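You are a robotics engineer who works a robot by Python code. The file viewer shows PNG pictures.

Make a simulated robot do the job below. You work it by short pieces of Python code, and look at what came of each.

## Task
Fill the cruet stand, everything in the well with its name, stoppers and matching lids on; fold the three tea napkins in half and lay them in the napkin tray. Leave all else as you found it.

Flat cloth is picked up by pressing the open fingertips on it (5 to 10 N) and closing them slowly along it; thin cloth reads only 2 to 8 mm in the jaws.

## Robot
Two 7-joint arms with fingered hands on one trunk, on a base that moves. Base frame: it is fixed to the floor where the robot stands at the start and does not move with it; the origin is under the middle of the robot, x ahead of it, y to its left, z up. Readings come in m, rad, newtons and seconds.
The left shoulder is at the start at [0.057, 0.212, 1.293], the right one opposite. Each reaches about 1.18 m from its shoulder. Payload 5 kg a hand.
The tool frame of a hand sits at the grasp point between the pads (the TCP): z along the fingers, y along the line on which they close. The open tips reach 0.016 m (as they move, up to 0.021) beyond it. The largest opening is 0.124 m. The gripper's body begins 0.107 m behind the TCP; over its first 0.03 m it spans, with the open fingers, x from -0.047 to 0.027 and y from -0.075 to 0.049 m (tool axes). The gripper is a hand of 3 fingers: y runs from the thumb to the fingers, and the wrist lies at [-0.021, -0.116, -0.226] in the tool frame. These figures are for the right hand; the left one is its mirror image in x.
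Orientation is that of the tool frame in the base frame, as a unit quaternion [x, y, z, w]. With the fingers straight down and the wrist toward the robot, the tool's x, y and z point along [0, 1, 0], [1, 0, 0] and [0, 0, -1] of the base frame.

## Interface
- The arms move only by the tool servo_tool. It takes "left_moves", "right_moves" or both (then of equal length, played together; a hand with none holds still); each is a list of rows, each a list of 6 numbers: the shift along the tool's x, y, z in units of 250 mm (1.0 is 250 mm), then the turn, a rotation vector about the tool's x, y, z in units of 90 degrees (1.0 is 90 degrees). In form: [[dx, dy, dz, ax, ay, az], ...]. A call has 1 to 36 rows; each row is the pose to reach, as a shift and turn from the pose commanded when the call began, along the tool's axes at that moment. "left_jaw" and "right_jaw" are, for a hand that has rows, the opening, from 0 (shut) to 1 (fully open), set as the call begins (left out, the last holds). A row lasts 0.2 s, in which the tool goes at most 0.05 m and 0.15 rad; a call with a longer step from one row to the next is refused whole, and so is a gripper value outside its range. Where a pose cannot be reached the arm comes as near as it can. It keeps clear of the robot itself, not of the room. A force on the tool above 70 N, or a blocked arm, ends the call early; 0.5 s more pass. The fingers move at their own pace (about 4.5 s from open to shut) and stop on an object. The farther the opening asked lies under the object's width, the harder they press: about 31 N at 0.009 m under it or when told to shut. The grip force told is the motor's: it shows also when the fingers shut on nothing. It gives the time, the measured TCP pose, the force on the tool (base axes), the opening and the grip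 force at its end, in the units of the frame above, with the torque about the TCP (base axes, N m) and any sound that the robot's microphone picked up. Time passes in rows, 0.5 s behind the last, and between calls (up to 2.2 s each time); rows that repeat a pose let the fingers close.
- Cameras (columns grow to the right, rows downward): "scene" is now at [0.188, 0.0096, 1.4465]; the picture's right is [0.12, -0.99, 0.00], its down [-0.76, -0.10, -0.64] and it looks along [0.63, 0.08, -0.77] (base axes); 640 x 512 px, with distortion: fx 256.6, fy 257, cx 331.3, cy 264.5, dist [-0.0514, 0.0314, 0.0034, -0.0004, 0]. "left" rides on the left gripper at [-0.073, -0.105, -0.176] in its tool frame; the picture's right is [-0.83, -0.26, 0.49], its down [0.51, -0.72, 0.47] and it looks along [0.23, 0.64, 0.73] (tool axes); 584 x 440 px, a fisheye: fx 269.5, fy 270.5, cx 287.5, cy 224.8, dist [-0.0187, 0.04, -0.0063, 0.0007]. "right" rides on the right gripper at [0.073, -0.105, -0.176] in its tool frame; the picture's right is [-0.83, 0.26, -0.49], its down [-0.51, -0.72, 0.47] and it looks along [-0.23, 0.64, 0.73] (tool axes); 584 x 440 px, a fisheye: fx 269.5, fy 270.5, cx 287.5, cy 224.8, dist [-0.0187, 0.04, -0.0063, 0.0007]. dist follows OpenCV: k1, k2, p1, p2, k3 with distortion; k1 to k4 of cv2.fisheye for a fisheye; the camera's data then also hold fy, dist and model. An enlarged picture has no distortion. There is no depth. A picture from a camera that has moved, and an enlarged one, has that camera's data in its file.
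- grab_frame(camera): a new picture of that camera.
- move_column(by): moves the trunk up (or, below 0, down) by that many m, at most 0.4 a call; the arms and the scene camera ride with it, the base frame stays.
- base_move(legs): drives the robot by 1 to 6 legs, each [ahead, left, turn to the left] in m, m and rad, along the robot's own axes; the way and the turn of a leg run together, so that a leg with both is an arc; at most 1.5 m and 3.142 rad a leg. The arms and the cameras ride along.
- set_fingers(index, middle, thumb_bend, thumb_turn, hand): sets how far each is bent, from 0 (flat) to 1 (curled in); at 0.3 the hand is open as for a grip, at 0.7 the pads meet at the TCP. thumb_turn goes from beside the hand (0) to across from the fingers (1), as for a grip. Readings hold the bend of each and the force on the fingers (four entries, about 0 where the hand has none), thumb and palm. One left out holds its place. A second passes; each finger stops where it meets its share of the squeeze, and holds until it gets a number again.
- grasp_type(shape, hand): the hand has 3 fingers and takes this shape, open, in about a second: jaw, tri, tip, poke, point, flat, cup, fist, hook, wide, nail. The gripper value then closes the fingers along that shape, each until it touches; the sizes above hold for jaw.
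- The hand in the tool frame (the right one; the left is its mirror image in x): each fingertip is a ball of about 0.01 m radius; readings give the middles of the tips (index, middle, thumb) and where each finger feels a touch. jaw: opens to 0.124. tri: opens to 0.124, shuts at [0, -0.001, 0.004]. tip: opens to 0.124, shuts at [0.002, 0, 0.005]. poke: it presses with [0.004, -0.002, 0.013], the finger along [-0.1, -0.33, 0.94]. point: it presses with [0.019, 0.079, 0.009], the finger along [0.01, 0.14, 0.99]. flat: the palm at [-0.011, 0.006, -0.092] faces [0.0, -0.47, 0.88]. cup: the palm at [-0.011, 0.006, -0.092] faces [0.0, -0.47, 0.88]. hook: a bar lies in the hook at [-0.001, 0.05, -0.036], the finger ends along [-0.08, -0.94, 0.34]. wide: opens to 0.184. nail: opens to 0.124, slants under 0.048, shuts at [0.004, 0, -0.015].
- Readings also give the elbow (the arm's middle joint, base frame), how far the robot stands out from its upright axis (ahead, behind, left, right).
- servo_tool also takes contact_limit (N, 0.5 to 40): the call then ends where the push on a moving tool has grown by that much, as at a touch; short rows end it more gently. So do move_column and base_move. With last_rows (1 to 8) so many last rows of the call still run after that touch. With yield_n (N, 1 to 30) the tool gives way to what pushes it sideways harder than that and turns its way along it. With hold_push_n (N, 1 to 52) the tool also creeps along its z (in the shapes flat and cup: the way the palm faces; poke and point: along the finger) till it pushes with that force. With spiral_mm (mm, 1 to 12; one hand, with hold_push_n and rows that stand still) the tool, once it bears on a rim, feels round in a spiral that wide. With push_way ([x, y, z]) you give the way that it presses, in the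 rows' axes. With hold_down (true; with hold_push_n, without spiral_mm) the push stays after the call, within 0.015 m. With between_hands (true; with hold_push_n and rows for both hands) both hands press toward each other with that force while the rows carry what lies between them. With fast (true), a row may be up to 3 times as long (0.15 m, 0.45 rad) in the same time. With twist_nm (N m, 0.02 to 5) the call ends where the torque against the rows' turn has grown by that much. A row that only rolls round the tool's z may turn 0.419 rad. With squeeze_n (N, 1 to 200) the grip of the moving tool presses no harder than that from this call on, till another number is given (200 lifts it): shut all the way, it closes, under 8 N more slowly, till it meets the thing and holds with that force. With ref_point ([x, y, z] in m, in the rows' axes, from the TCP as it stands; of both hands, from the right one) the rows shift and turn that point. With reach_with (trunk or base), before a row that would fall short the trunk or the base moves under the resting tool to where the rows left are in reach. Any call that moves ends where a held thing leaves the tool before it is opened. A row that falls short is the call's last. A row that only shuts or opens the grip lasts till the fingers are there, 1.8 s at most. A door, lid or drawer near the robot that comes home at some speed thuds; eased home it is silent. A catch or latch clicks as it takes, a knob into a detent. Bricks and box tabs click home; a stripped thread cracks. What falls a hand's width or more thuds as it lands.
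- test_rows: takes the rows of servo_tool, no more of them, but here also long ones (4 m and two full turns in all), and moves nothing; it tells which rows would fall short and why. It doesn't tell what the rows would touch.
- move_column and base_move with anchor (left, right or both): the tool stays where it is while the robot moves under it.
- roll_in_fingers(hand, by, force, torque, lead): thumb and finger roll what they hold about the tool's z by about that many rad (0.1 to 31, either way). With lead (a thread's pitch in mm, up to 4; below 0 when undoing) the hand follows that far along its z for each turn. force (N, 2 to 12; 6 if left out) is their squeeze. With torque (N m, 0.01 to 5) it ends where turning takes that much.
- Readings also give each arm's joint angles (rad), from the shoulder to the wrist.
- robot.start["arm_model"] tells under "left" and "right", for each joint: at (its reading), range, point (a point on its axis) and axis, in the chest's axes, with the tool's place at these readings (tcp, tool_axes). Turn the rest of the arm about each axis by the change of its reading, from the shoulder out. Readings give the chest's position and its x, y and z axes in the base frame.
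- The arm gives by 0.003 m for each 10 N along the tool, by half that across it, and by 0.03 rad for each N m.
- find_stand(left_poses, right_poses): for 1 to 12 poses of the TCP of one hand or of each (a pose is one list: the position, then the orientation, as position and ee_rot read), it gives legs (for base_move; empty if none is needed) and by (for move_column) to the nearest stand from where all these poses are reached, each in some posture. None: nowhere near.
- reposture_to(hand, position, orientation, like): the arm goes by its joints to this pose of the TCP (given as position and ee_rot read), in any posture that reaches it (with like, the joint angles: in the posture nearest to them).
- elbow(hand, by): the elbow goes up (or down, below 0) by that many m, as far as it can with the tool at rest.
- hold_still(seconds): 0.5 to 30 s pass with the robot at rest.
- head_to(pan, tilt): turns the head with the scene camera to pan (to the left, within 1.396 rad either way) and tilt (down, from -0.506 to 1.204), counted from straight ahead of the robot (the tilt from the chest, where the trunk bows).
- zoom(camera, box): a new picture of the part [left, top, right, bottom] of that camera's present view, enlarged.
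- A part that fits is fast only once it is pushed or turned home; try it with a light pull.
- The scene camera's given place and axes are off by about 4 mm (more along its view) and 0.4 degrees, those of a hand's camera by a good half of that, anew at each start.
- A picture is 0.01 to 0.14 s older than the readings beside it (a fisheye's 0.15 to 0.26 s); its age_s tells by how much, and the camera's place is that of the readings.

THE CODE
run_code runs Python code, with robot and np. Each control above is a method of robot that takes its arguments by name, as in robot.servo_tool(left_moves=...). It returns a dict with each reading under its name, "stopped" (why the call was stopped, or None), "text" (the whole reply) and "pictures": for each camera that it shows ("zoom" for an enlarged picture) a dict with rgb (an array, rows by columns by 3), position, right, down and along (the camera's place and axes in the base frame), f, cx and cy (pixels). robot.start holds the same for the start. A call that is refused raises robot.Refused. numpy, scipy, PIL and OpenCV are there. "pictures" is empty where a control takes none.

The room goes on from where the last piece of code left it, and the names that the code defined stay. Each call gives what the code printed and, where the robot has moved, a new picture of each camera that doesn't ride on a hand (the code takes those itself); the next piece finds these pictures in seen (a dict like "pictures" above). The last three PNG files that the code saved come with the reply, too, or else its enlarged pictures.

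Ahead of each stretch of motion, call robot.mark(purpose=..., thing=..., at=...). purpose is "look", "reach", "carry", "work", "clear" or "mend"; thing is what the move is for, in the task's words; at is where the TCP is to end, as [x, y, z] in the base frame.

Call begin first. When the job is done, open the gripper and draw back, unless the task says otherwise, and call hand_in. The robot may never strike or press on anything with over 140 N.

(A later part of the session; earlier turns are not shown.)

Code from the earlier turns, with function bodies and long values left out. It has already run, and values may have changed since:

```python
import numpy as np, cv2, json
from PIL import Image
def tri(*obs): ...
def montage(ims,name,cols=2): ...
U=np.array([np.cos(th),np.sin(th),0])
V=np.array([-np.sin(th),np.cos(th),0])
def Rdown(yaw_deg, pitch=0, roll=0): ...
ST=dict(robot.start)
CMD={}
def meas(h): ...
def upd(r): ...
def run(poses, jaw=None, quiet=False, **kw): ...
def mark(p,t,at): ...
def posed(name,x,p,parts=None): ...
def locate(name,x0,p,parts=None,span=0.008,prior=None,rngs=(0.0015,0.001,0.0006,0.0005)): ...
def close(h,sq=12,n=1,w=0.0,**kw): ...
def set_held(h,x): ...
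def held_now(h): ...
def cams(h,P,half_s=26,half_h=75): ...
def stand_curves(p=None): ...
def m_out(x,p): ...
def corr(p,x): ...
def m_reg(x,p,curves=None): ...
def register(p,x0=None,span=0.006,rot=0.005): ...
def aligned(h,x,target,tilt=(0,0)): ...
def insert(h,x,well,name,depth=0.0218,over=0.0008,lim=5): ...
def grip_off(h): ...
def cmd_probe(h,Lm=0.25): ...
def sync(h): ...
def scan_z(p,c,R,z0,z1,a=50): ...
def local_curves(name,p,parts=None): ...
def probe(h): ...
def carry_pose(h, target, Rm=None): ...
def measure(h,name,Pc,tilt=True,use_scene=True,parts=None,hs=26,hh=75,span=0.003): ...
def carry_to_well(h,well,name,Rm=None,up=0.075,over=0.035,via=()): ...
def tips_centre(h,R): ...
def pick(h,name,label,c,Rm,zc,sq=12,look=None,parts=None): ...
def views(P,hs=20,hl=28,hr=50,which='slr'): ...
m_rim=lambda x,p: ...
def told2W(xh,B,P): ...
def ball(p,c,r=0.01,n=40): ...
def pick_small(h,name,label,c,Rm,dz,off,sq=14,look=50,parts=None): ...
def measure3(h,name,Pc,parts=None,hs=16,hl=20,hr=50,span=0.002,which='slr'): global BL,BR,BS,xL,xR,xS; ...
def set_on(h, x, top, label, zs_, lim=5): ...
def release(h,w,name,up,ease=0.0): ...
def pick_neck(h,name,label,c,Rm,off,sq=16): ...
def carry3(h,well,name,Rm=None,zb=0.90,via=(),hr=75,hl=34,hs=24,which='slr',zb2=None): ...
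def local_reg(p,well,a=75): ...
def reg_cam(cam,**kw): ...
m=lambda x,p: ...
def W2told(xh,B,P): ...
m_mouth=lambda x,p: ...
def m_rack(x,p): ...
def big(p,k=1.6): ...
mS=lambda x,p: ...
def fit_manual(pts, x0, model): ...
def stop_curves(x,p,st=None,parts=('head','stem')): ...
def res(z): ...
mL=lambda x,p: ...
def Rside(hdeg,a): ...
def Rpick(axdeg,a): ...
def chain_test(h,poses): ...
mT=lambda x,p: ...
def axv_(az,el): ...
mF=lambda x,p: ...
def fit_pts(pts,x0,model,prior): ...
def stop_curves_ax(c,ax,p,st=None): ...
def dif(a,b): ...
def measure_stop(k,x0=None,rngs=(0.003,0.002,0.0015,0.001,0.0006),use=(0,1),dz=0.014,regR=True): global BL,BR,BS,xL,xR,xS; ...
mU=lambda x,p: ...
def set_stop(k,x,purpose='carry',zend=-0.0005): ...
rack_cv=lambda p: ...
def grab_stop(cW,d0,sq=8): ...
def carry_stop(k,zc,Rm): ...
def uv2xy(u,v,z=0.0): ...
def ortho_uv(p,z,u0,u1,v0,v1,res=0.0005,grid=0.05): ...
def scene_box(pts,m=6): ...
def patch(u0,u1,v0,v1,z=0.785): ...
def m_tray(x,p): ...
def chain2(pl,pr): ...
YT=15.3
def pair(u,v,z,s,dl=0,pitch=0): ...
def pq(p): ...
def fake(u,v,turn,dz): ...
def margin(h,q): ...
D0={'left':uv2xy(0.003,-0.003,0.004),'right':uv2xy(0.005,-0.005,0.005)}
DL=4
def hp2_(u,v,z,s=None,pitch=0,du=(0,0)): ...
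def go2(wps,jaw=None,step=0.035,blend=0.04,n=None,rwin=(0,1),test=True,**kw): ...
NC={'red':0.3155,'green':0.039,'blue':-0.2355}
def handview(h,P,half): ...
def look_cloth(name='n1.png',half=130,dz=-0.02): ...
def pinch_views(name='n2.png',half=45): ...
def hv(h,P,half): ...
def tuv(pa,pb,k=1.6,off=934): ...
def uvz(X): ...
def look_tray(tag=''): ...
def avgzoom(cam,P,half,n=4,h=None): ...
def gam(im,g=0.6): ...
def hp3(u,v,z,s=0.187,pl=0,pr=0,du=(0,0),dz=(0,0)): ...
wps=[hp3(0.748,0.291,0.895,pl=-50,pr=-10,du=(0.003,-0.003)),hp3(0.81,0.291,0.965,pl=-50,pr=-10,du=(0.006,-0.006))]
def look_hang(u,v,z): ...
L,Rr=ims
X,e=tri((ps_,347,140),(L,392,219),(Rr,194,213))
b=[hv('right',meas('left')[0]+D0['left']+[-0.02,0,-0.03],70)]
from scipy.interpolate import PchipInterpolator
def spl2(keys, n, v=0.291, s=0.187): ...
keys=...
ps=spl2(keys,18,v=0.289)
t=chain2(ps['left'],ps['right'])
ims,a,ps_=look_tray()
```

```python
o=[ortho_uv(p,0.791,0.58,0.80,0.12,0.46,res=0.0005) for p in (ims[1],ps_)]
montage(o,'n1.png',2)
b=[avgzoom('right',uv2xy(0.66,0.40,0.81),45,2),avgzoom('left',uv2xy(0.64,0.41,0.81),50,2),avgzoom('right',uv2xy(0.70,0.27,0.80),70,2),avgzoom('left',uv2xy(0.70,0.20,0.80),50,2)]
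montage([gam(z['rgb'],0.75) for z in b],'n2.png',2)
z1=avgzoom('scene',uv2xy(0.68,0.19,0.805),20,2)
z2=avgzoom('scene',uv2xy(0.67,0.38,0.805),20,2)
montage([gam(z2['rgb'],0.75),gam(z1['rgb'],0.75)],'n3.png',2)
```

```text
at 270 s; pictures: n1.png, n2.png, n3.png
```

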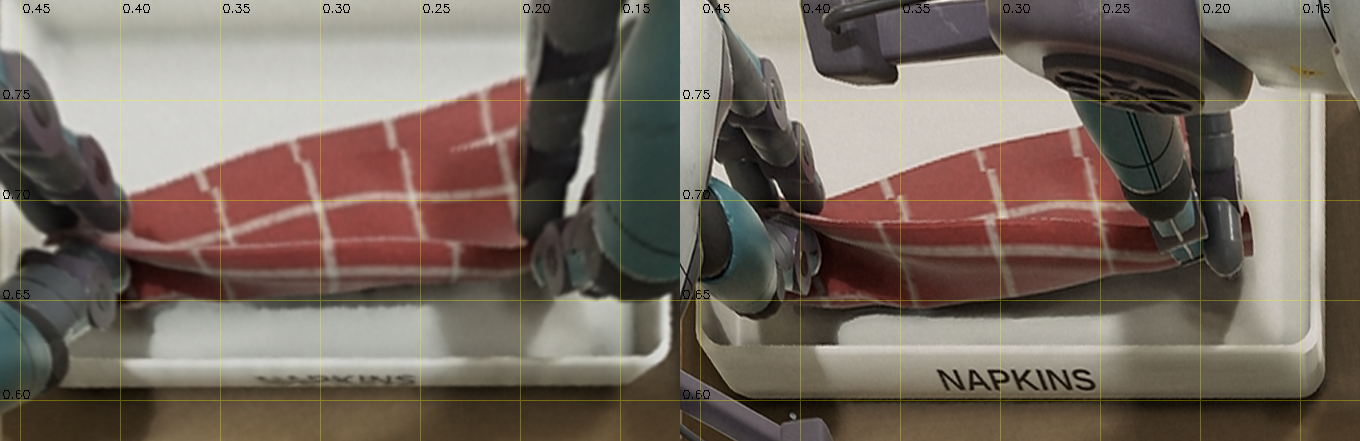

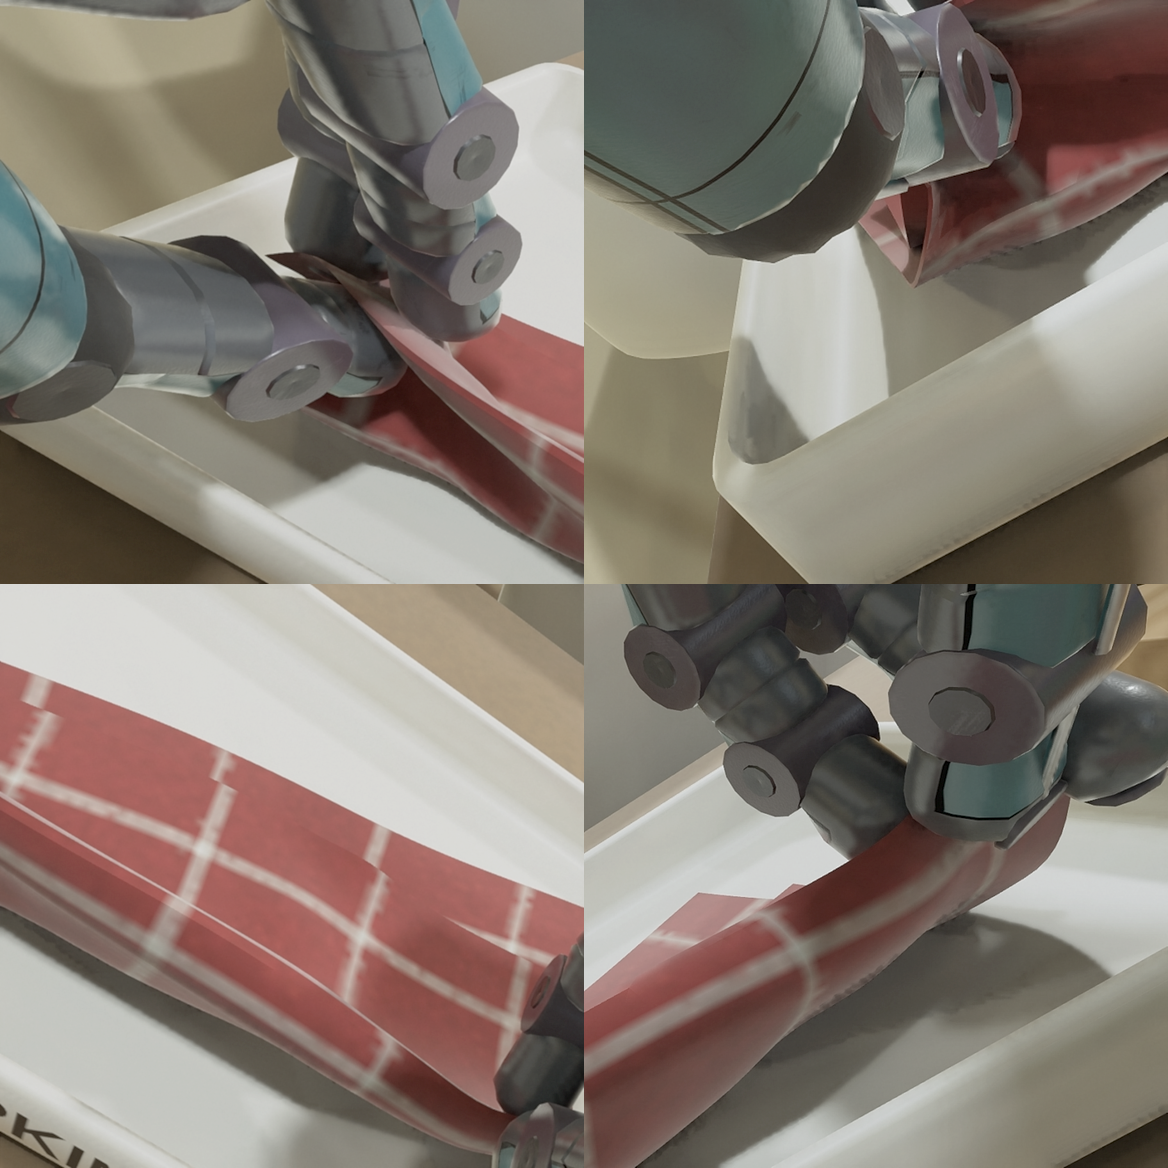

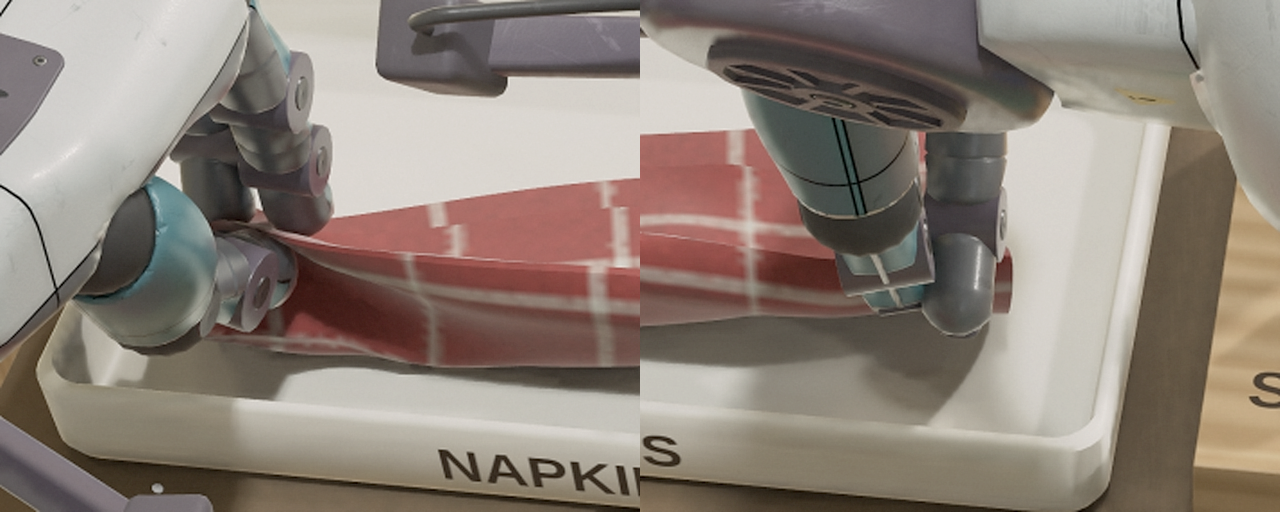

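```python
mark('mend','red napkin',CMD['left'][0])
r=upd(robot.set_fingers(index=0.74,middle=0.58,hand='left'))
print({k:ST[k] for k in ST if k.startswith('left') and any(x in k for x in ('bend','touch','fingertips','grasp','width','finger forces'))})
b=[avgzoom('right',uv2xy(0.66,0.40,0.82),45,2),avgzoom('left',uv2xy(0.64,0.41,0.81),60,2)]
montage([gam(z['rgb'],0.75) for z in b],'n2.png',2)
ps_=patch(0.58,0.80,0.13,0.45,0.80); Image.fromarray(ps_['rgb']).save('n3.png')
```

```text
{'left_gripper_width': 0.005, 'left_grasp_force': 0.0, 'left_bend': [0.62, 0.58, 0.76, 1.0], 'left_finger forces': [0.0, 0.0, 0.0, 0.1, 0.1, 0.0], 'left_fingertips': [[-0.0098, 0.0184, 0.0068], [0.0148, 0.0284, 0.0044], [-0.0008, 0.0028, -0.0014]], 'left_touch': [None, None, [-0.0037, -0.019, 0.0167]]}
at 272 s; pictures: scene, n2.png, n3.png
```

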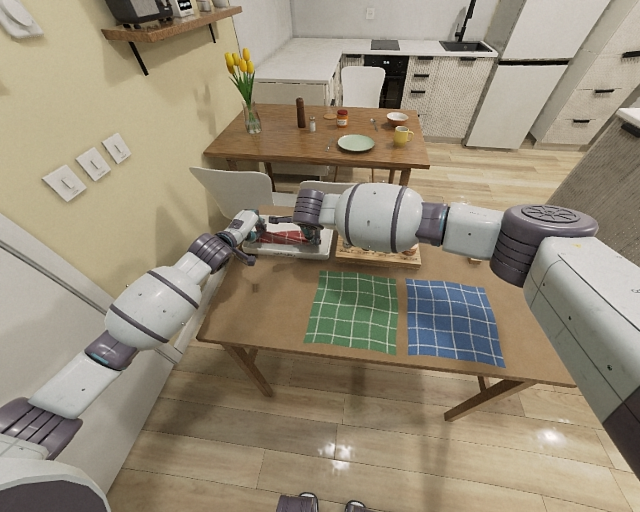

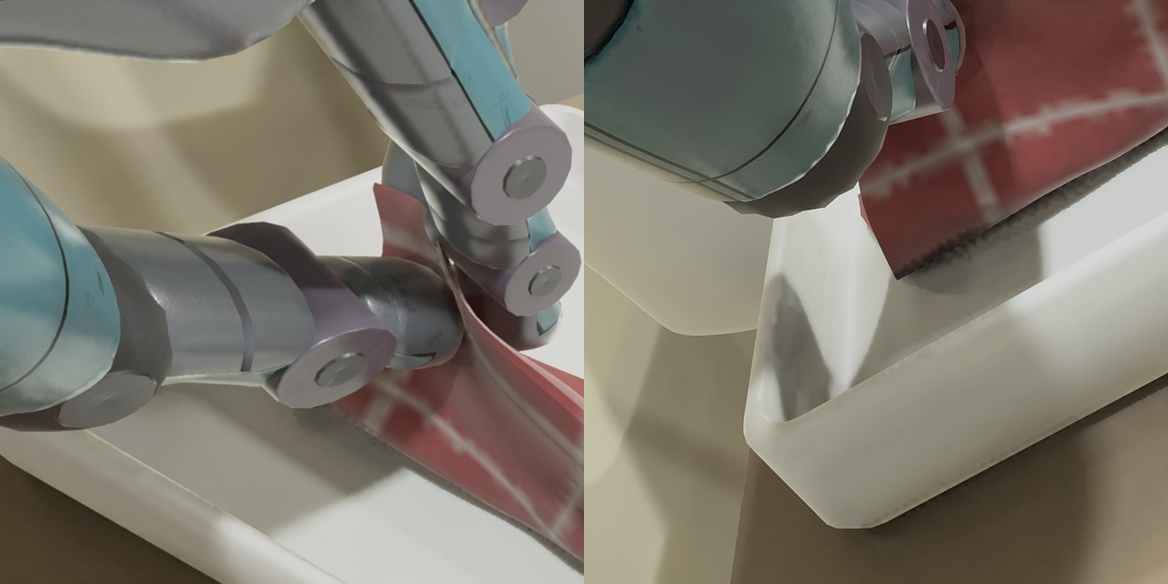

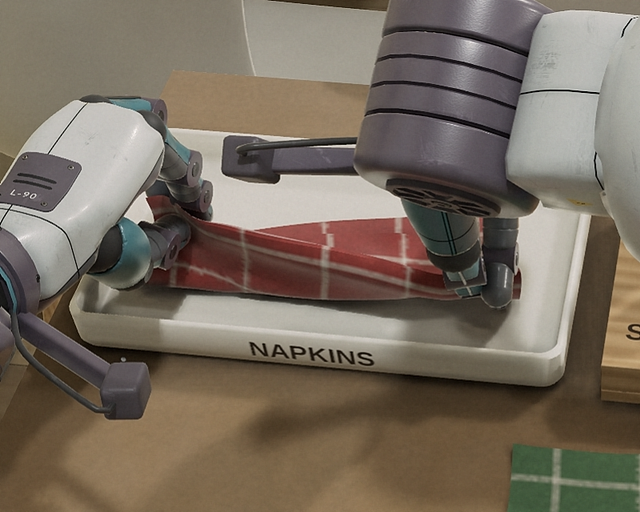

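```python
probe('left'); probe('right')
keys=[(0.655,0.840,-32,0.639,0.837,0),(0.662,0.895,-32,0.658,0.897,-3)]
ps=spl2(keys,6,v=0.289,s=0.188)
mark('mend','red napkin',ps['right'][-1][0])
r=run(ps)
print({k:ST[k] for k in ST if k.startswith('left') and any(x in k for x in ('bend','touch','fingertips','grasp','width','finger forces'))})
ims,ps_=look_hang(0.70,0.29,0.90)
b=[avgzoom('right',meas('left')[0]+D0['left']+[0,0,-0.02],55,2),avgzoom('left',uv2xy(0.67,0.35,0.84),110,2)]
montage([gam(z['rgb'],0.75) for z in b],'n2.png',2)
```

```text
left t 273.2 P [0.5323 0.5451 0.8911] cmd-P [ 0.0415  0.7157 -0.1   ] ang err 0.13 F [0.3, 0.4, -0.1] w 0.0047 gf 0.1 elbow [-0.1211, 0.5779, 0.964] q [ 0.64  0.78 -0.36  1.84  0.23 -0.67  0.63] stopped: None
   extra {"left joints allow a turn about the tool's z of": [0.698, -1.222], "right joints allow a turn about the tool's z of": [2.269, -0.873]}
right t 273.2 P [0.575  0.3641 0.892 ] cmd-P [0.1523 0.5928 0.    ] ang err 0.18 F [-0.3, 0.2, -0.3] w 0.0032 gf 20.2 elbow [0.423, -0.133, 1.182] q [ 1.72  0.24 -1.65  1.51 -2.48  1.24 -1.75] stopped: None
   extra {"left joints allow a turn about the tool's z of": [0.698, -1.222], "right joints allow a turn about the tool's z of": [2.269, -0.873]}
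{'left_gripper_width': 0.0047, 'left_grasp_force': 0.1, 'left_bend': [0.62, 0.57, 0.75, 1.0], 'left_finger forces': [0.0, 0.1, 0.0, 0.1, 0.1, 0.0], 'left_fingertips': [[-0.0098, 0.0184, 0.0068], [0.0146, 0.0295, 0.0052], [0.0, 0.0027, -0.0012]], 'left_touch': [None, None, [-0.0037, -0.019, 0.0167]]}
at 274 s; pictures: scene, n1.png, n3.png, n2.png
```

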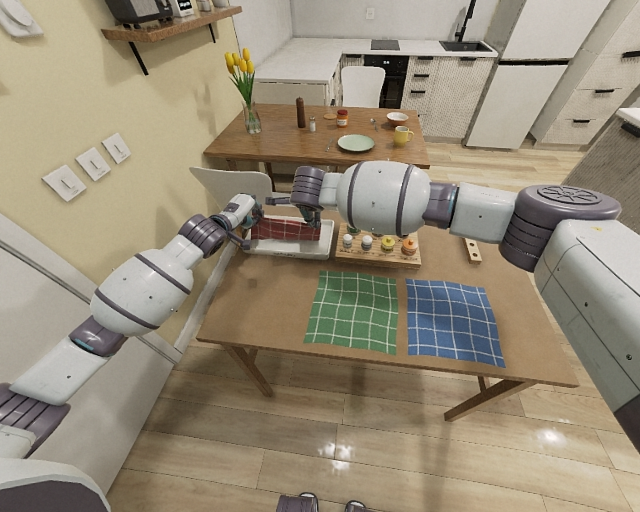

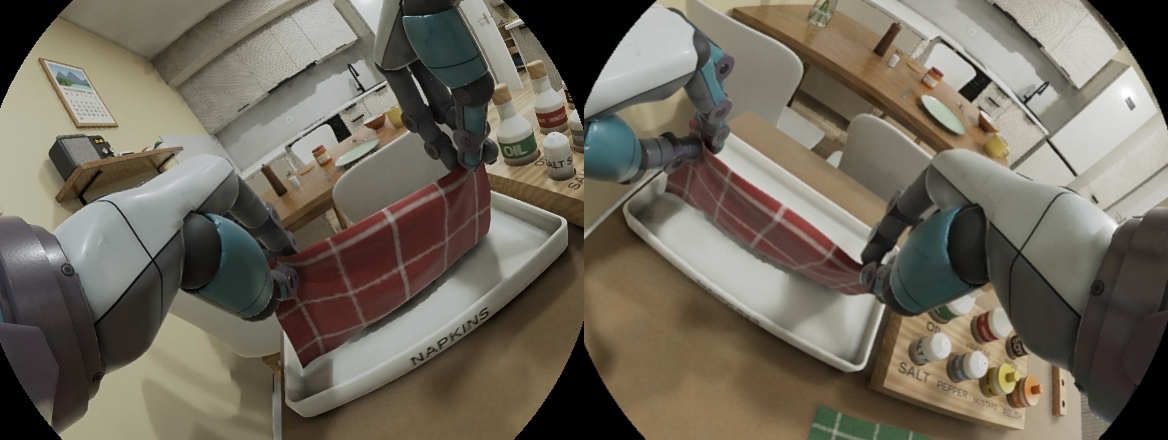

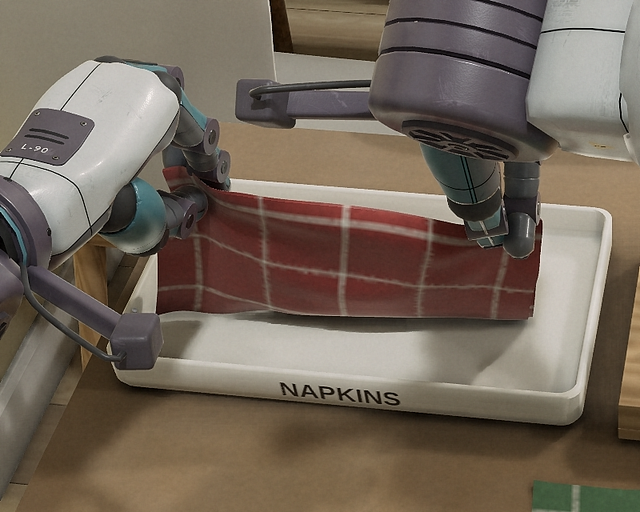

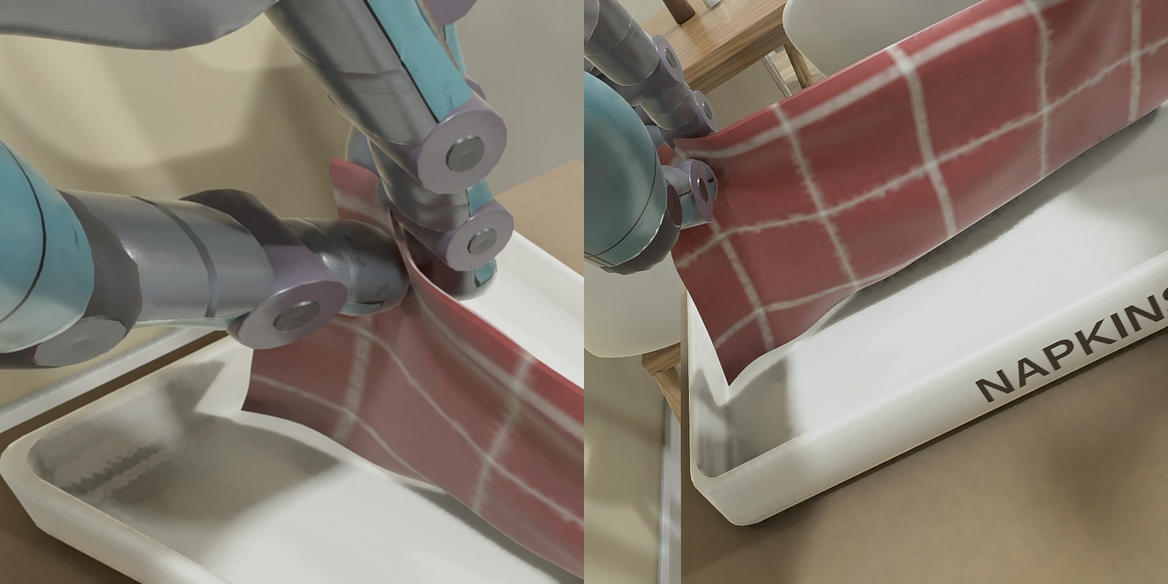

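```python
keys=[(0.662,0.895,-32,0.658,0.897,-3),(0.70,0.945,-36,0.695,0.952,-6),(0.79,0.955,-42,0.78,0.963,-10),(0.828,0.93,-45,0.812,0.943,-10),(0.812,0.898,-45,0.798,0.916,-10),(0.765,0.885,-42,0.752,0.897,-8),(0.715,0.864,-36,0.695,0.871,-4),(0.668,0.833,-28,0.642,0.835,0)]
ps=spl2(keys,25,v=0.287,s=0.187)
t=chain2(ps['left'],ps['right']); print(t)
assert 'every row is in reach' in t[0]
mark('carry','red napkin',ps['right'][-1][0])
r=run(ps)
ims,a,ps_=look_tray()
o=[ortho_uv(p,0.791,0.58,0.80,0.12,0.46,res=0.0005) for p in (ims[1],ps_)]
montage(o,'n1.png',2)
```

```text
['every row is in reach']
left t 279.1 P [0.5389 0.5441 0.8293] cmd-P [-0.1115  0.8875 -0.3   ] ang err 0.21 F [0.7, 0.3, -0.4] w 0.0047 gf 0.0 elbow [-0.1099, 0.5599, 0.9471] q [ 0.64  0.72 -0.38  1.74  0.25 -0.64  0.57] stopped: None
   extra {"left joints allow a turn about the tool's z of": [0.524, -1.047], "right joints allow a turn about the tool's z of": [2.094, -0.873]}
right t 279.1 P [0.5601 0.3586 0.8301] cmd-P [ 0.0152  0.424  -0.1   ] ang err 0.12 F [0.1, 0.3, 0.0] w 0.0032 gf 20.4 elbow [0.414, -0.1301, 1.15] q [ 1.66  0.23 -1.67  1.47 -2.5   1.2  -1.74] stopped: None
   extra {"left joints allow a turn about the tool's z of": [0.524, -1.047], "right joints allow a turn about the tool's z of": [2.094, -0.873]}
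at 279 s; pictures: scene, n2.png, n3.png, n1.png
```

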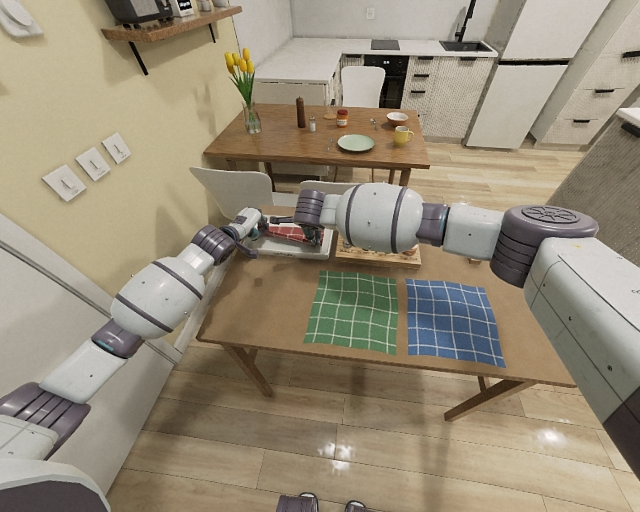

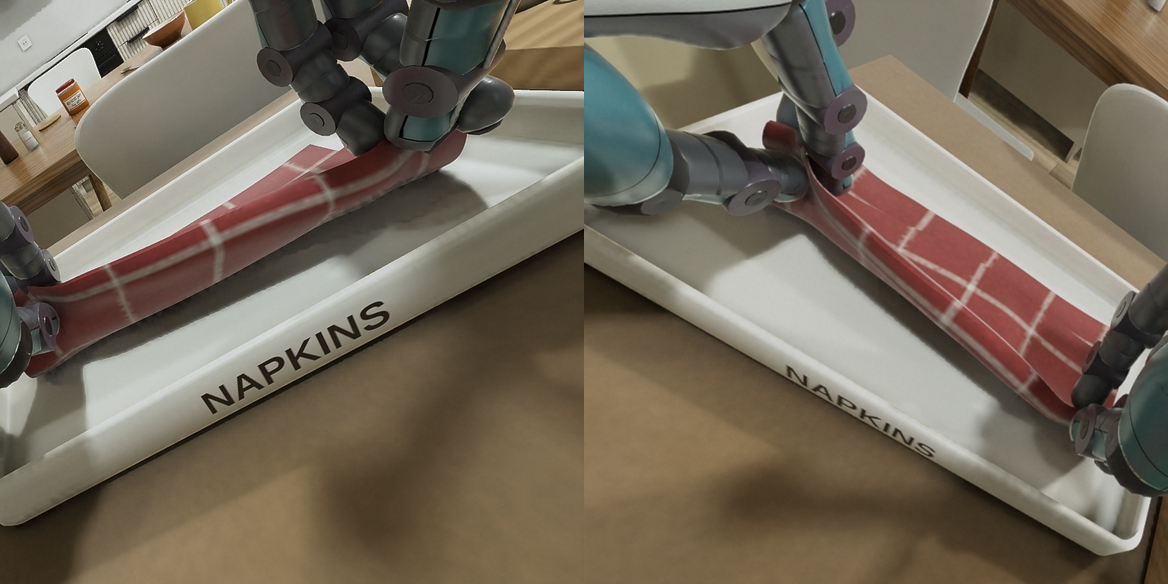

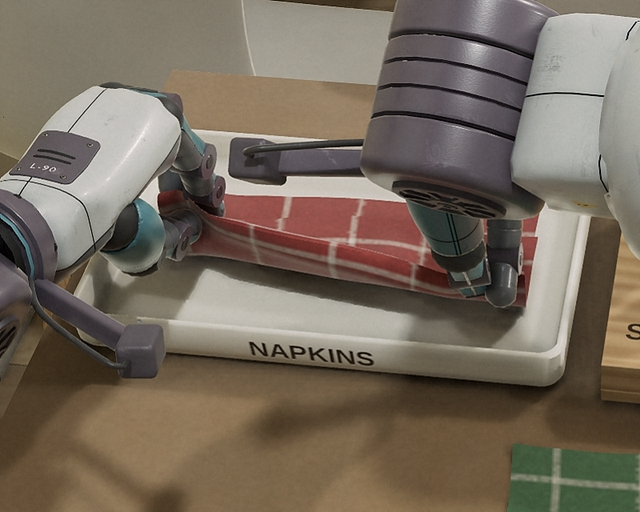

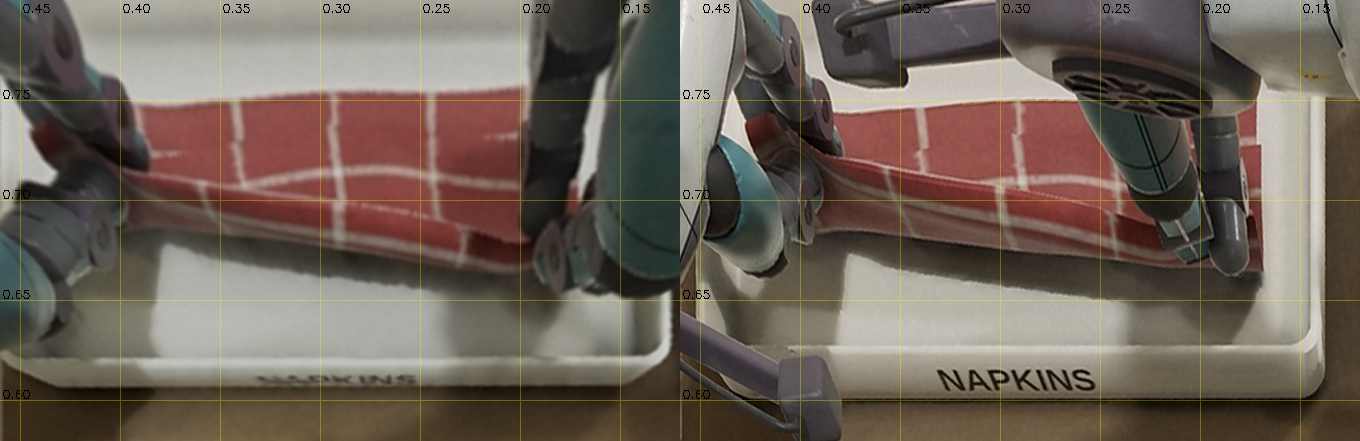

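```python
k0=(0.668,0.833,-28,0.642,0.835,0)
keys=[k0,(0.652,0.834,-17,0.632,0.840,0),(0.638,0.838,-8,0.622,0.848,0)]
ps=spl2(keys,7,v=0.287,s=0.187)
ps={h:[CMD[h]]*2+ps[h] for h in ps}
up=spl2([keys[-1],(0.615,0.87,-3,0.605,0.875,0),(0.585,0.915,0,0.585,0.915,0)],6,v=0.287,s=0.187)
ps={h:ps[h]+up[h] for h in ps}
t=chain2(ps['left'],ps['right']); print(t)
assert 'every row is in reach' in t[0]
mark('clear','red napkin',ps['right'][-1][0])
r=run(ps,{'left':0.03,'right':0.03})
ims,a,ps_=look_tray()
o=[ortho_uv(p,0.791,0.58,0.80,0.12,0.46,res=0.0005) for p in (ims[0],ims[1])]
montage(o,'n1.png',2)
```

```text
['every row is in reach']
left t 283.4 P [0.4578 0.5228 0.9108] cmd-P [0.9303 0.2861 0.2   ] ang err 0.19 F [0.4, 0.5, -0.5] w 0.0324 gf 0.0 elbow [-0.078, 0.625, 1.0307] q [ 0.87  0.89 -0.48  1.9   0.72 -1.28  0.52] stopped: None
   extra {"left joints allow a turn about the tool's z of": [3.491, -0.873], "right joints allow a turn about the tool's z of": [5.061, -1.047]}
right t 283.4 P [0.5056 0.3437 0.91  ] cmd-P [-0.4646  0.2833  0.    ] ang err 0.12 F [-0.1, 0.1, -0.5] w 0.0292 gf 0.0 elbow [0.4249, -0.1539, 1.184] q [ 1.72  0.28 -1.63  1.7  -2.45  1.37 -1.68] stopped: None
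   extra {"left joints allow a turn about the tool's z of": [3.491, -0.873], "right joints allow a turn about the tool's z of": [5.061, -1.047]}
at 283 s; pictures: scene, n2.png, n3.png, n1.png
```

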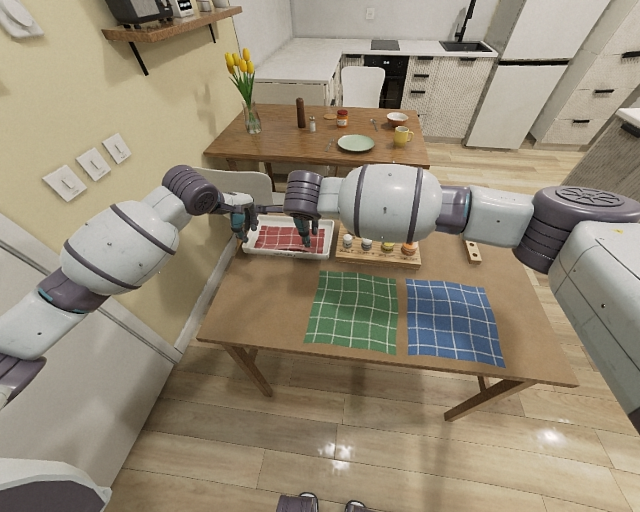

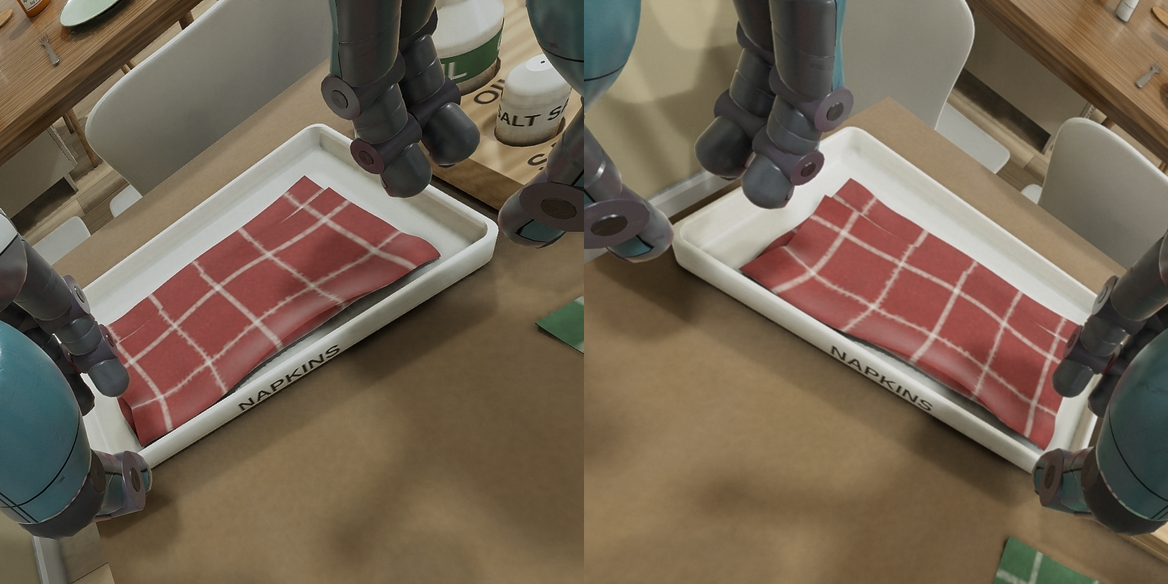

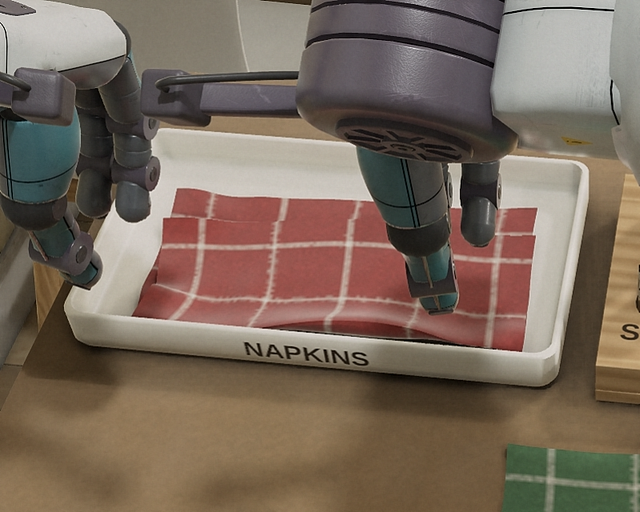

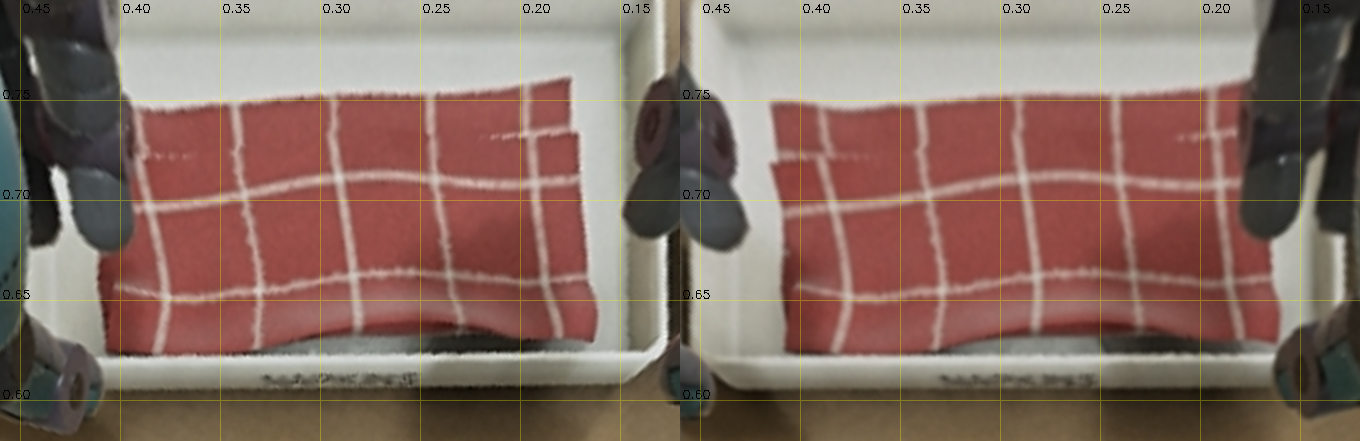

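```python
pg=patch(0.30,0.57,-0.10,0.18,0.786); pb=patch(0.30,0.57,-0.375,-0.095,0.786)
og=ortho_uv(pg,0.786,0.29,0.58,-0.11,0.19,res=0.0005); ob=ortho_uv(pb,0.786,0.29,0.58,-0.385,-0.085,res=0.0005)
montage([og,ob],'n1.png',2)
def stripes(p,vc,z=0.786,uc=0.4368):
    res=0.0005; u0,u1,v0,v1=uc-0.14,uc+0.14,vc-0.14,vc+0.14
    im=ortho_uv(p,z,u0,u1,v0,v1,res=res,grid=0).astype(float); g=im.min(2)
    out={}
    for dv in (0.085,0.07,0.02,-0.02,-0.07,-0.085):
        c=int((v1-(vc+dv))/res); col=g[:,c-6:c+7].mean(1); us=u1-np.arange(len(col))*res
        m=(abs(us-uc)<0.015); w=np.clip(col[m]-np.percentile(col[m],50)-5,0,None); out['u@%.3f'%dv]=round(float((w*us[m]).sum()/max(w.sum(),1e-6)),4)
    for k in (2,0,-2):
        vs=vc+k*0.049; r0=int((u1-(uc-0.02))/res); row=g[r0-8:r0+9].mean(0); vv=v1-np.arange(len(row))*res
        m=(abs(vv-vs)<0.014); w=np.clip(row[m]-np.percentile(row[m],50)-5,0,None); out['v%d'%k]=round(float((w*vv[m]).sum()/max(w.sum(),1e-6)),4)
    return out
print(stripes(pg,NC['green'])); print(stripes(pb,NC['blue']))
```

```text
{'u@0.085': 0.44, 'u@0.070': 0.4398, 'u@0.020': 0.4399, 'u@-0.020': 0.4417, 'u@-0.070': 0.437, 'u@-0.085': 0.4344, 'v2': 0.1371, 'v0': 0.0379, 'v-2': -0.0637}
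{'u@0.085': 0.4401, 'u@0.070': 0.44, 'u@0.020': 0.4398, 'u@-0.020': 0.4417, 'u@-0.070': 0.4375, 'u@-0.085': 0.4349, 'v2': -0.1397, 'v0': -0.2394, 'v-2': -0.341}
at 283 s; pictures: n1.png
```

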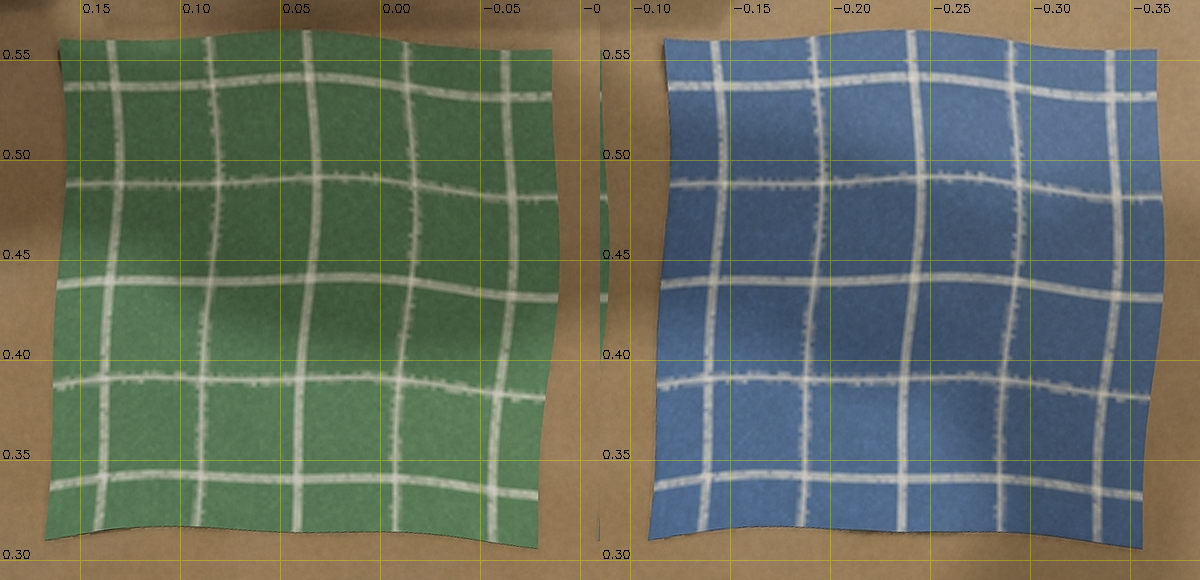

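```python
probe('left'); probe('right')
wps=[hp2_(0.50,0.20,0.905),hp2_(0.4225,0.06,0.87,du=(0.002,-0.002)),hp2_(0.4225,0.0375,0.835,du=(0.002,-0.002))]
mark('reach','green napkin',wps[-1]['right'][0]+[0,0,-0.035])
r=go2(wps,jaw=0.04,n=13,blend=0.05)
def aim_views(vc,name='n1.png',z=0.786):
    ims=[corr(robot.grab_frame(camera=h)['pictures'][h],np.r_[D0[h],0,0,0]) for h in ('left','right')]
    o=[ortho_uv(p,z,0.33,0.53,vc-0.15,vc+0.15,res=0.0005) for p in ims]
    for im in o:
        for h in ('left','right'):
            P,Rm=meas(h)
            for t in ST[h+'_fingertips']:
                X=P+D0[h]+Rm@np.array(t); cv2.circle(im,(int((vc+0.15-X@V)/0.0005),int((0.53-X@U)/0.0005)),4,(255,0,0),-1)
    montage(o,name,2); return ims
ims=aim_views(0.0375)
for p in ims: print(stripes(p,0.039))
print(ST['left_fingertips'],ST['right_fingertips'])
for h in ('left','right'): print(h,uvz(meas(h)[0]+D0[h]))
```

```text
left t 286.6 P [0.37   0.2399 0.8308] cmd-P [-0.3768  0.6597  0.2   ] ang err 0.19 F [0.4, 0.0, 0.0] w 0.0407 gf 0.0 elbow [-0.0619, 0.5211, 0.922] q [ 0.74  0.62 -0.79  2.23  0.21 -1.55  0.9 ] stopped: None
   extra {"left joints allow a turn about the tool's z of": [4.363, -0.698], "right joints allow a turn about the tool's z of": [5.236, -1.222]}
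right t 286.6 P [0.4119 0.0592 0.8298] cmd-P [0.534  0.2368 0.2   ] ang err 0.26 F [0.1, 0.2, -0.1] w 0.0385 gf 0.1 elbow [0.3469, -0.4281, 1.164] q [ 1.58  0.87 -1.77  2.26 -2.74  1.3  -1.58] stopped: None
   extra {"left joints allow a turn about the tool's z of": [4.363, -0.698], "right joints allow a turn about the tool's z of": [5.236, -1.222]}
{'u@0.085': 0.4411, 'u@0.070': 0.4411, 'u@0.020': 0.4415, 'u@-0.020': 0.4438, 'u@-0.070': 0.4398, 'u@-0.085': 0.4374, 'v2': 0.1355, 'v0': 0.0365, 'v-2': -0.0647}
{'u@0.085': 0.4402, 'u@0.070': 0.4407, 'u@0.020': 0.4408, 'u@-0.020': 0.4428, 'u@-0.070': 0.4384, 'u@-0.085': 0.436, 'v2': 0.1358, 'v0': 0.0369, 'v-2': -0.0636}
[[-0.0073, 0.0303, 0.0051], [0.0154, 0.0304, 0.0055], [-0.0003, -0.0315, 0.0025]] [[0.0083, 0.0292, 0.0049], [-0.0163, 0.0296, 0.005], [-0.0001, -0.0317, 0.0035]]
left [0.4247 0.1308 0.8348]
right [ 0.4199 -0.0566  0.8348]
at 287 s; pictures: scene, n1.png
```

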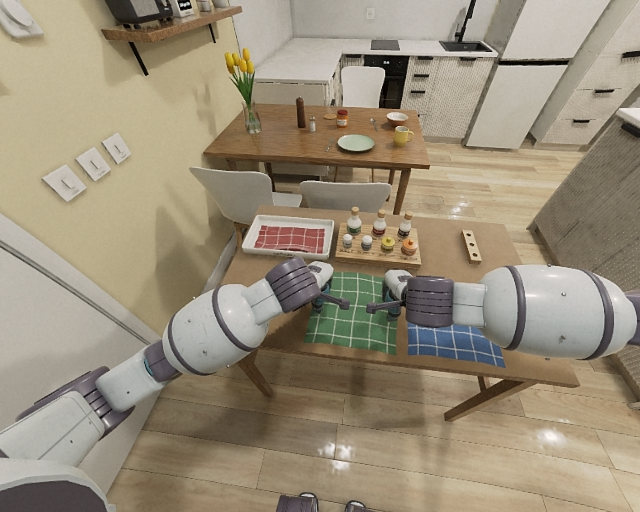

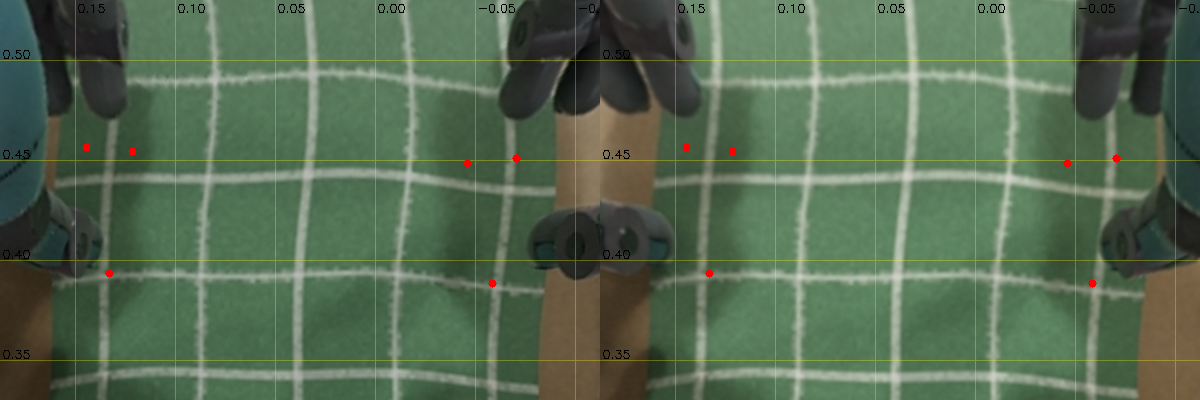

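```python
def pinch(name,ul,ur,vc,push=5):
    w=hp2_((ul+ur)/2,vc,0.804,du=((ul-ur)/2,(ur-ul)/2))
    mark('reach',name,w['right'][0]-[0,0,0.004])
    go2([w],n=4,quiet=True)
    r=run({h:[CMD[h]]*5 for h in ('left','right')},hold_push_n=push,quiet=True)
    for h in ('left','right'): probe(h); print(h,'pressed',uvz(meas(h)[0]+D0[h]),ST[h+'_wrist_force'],ST[h+'_finger forces'],r.get('stopped'))
    mark('work',name,CMD['right'][0])
    r=run({h:[CMD[h]]*10 for h in ('left','right')},{'left':0.0,'right':0.0},hold_push_n=push,squeeze_n=20,quiet=True)
    for h in ('left','right'): probe(h); print(h,'shut',uvz(meas(h)[0]+D0[h]),ST[h+'_wrist_force'],ST[h+'_gripper_width'],ST[h+'_grasp_force'],ST[h+'_fingertips'],r.get('stopped'))
pinch('green napkin',0.4272,0.4222,0.037)
pinch_views('n2.png')
ims=[robot.grab_frame(camera=h)['pictures'][h] for h in ('left','right')]; montage(ims,'n1.png',2)
```

```text
left pressed [0.4273 0.1311 0.8012] [0.8, 0.8, 6.2] [0.6, 0.0, 0.1, 0.0, 1.6, 0.0] None
right pressed [ 0.4214 -0.0568  0.799 ] [0.5, -0.7, 7.0] [0.0, 0.0, 0.0, 0.0, 0.0, 0.0] None
left shut [0.427  0.1302 0.8004] [-2.4, 0.0, 6.9] 0.0 19.8 [[-0.0085, 0.0076, 0.0039], [0.0161, 0.002, 0.0046], [0.0004, -0.0038, 0.0034]] None
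right shut [ 0.4212 -0.0568  0.8001] [-0.2, -0.5, 3.6] 0.0 20.4 [[0.0078, 0.0103, 0.0037], [-0.0152, 0.0027, 0.006], [0.0, -0.0054, 0.0039]] None
at 293 s; pictures: scene, n2.png, n1.png
```

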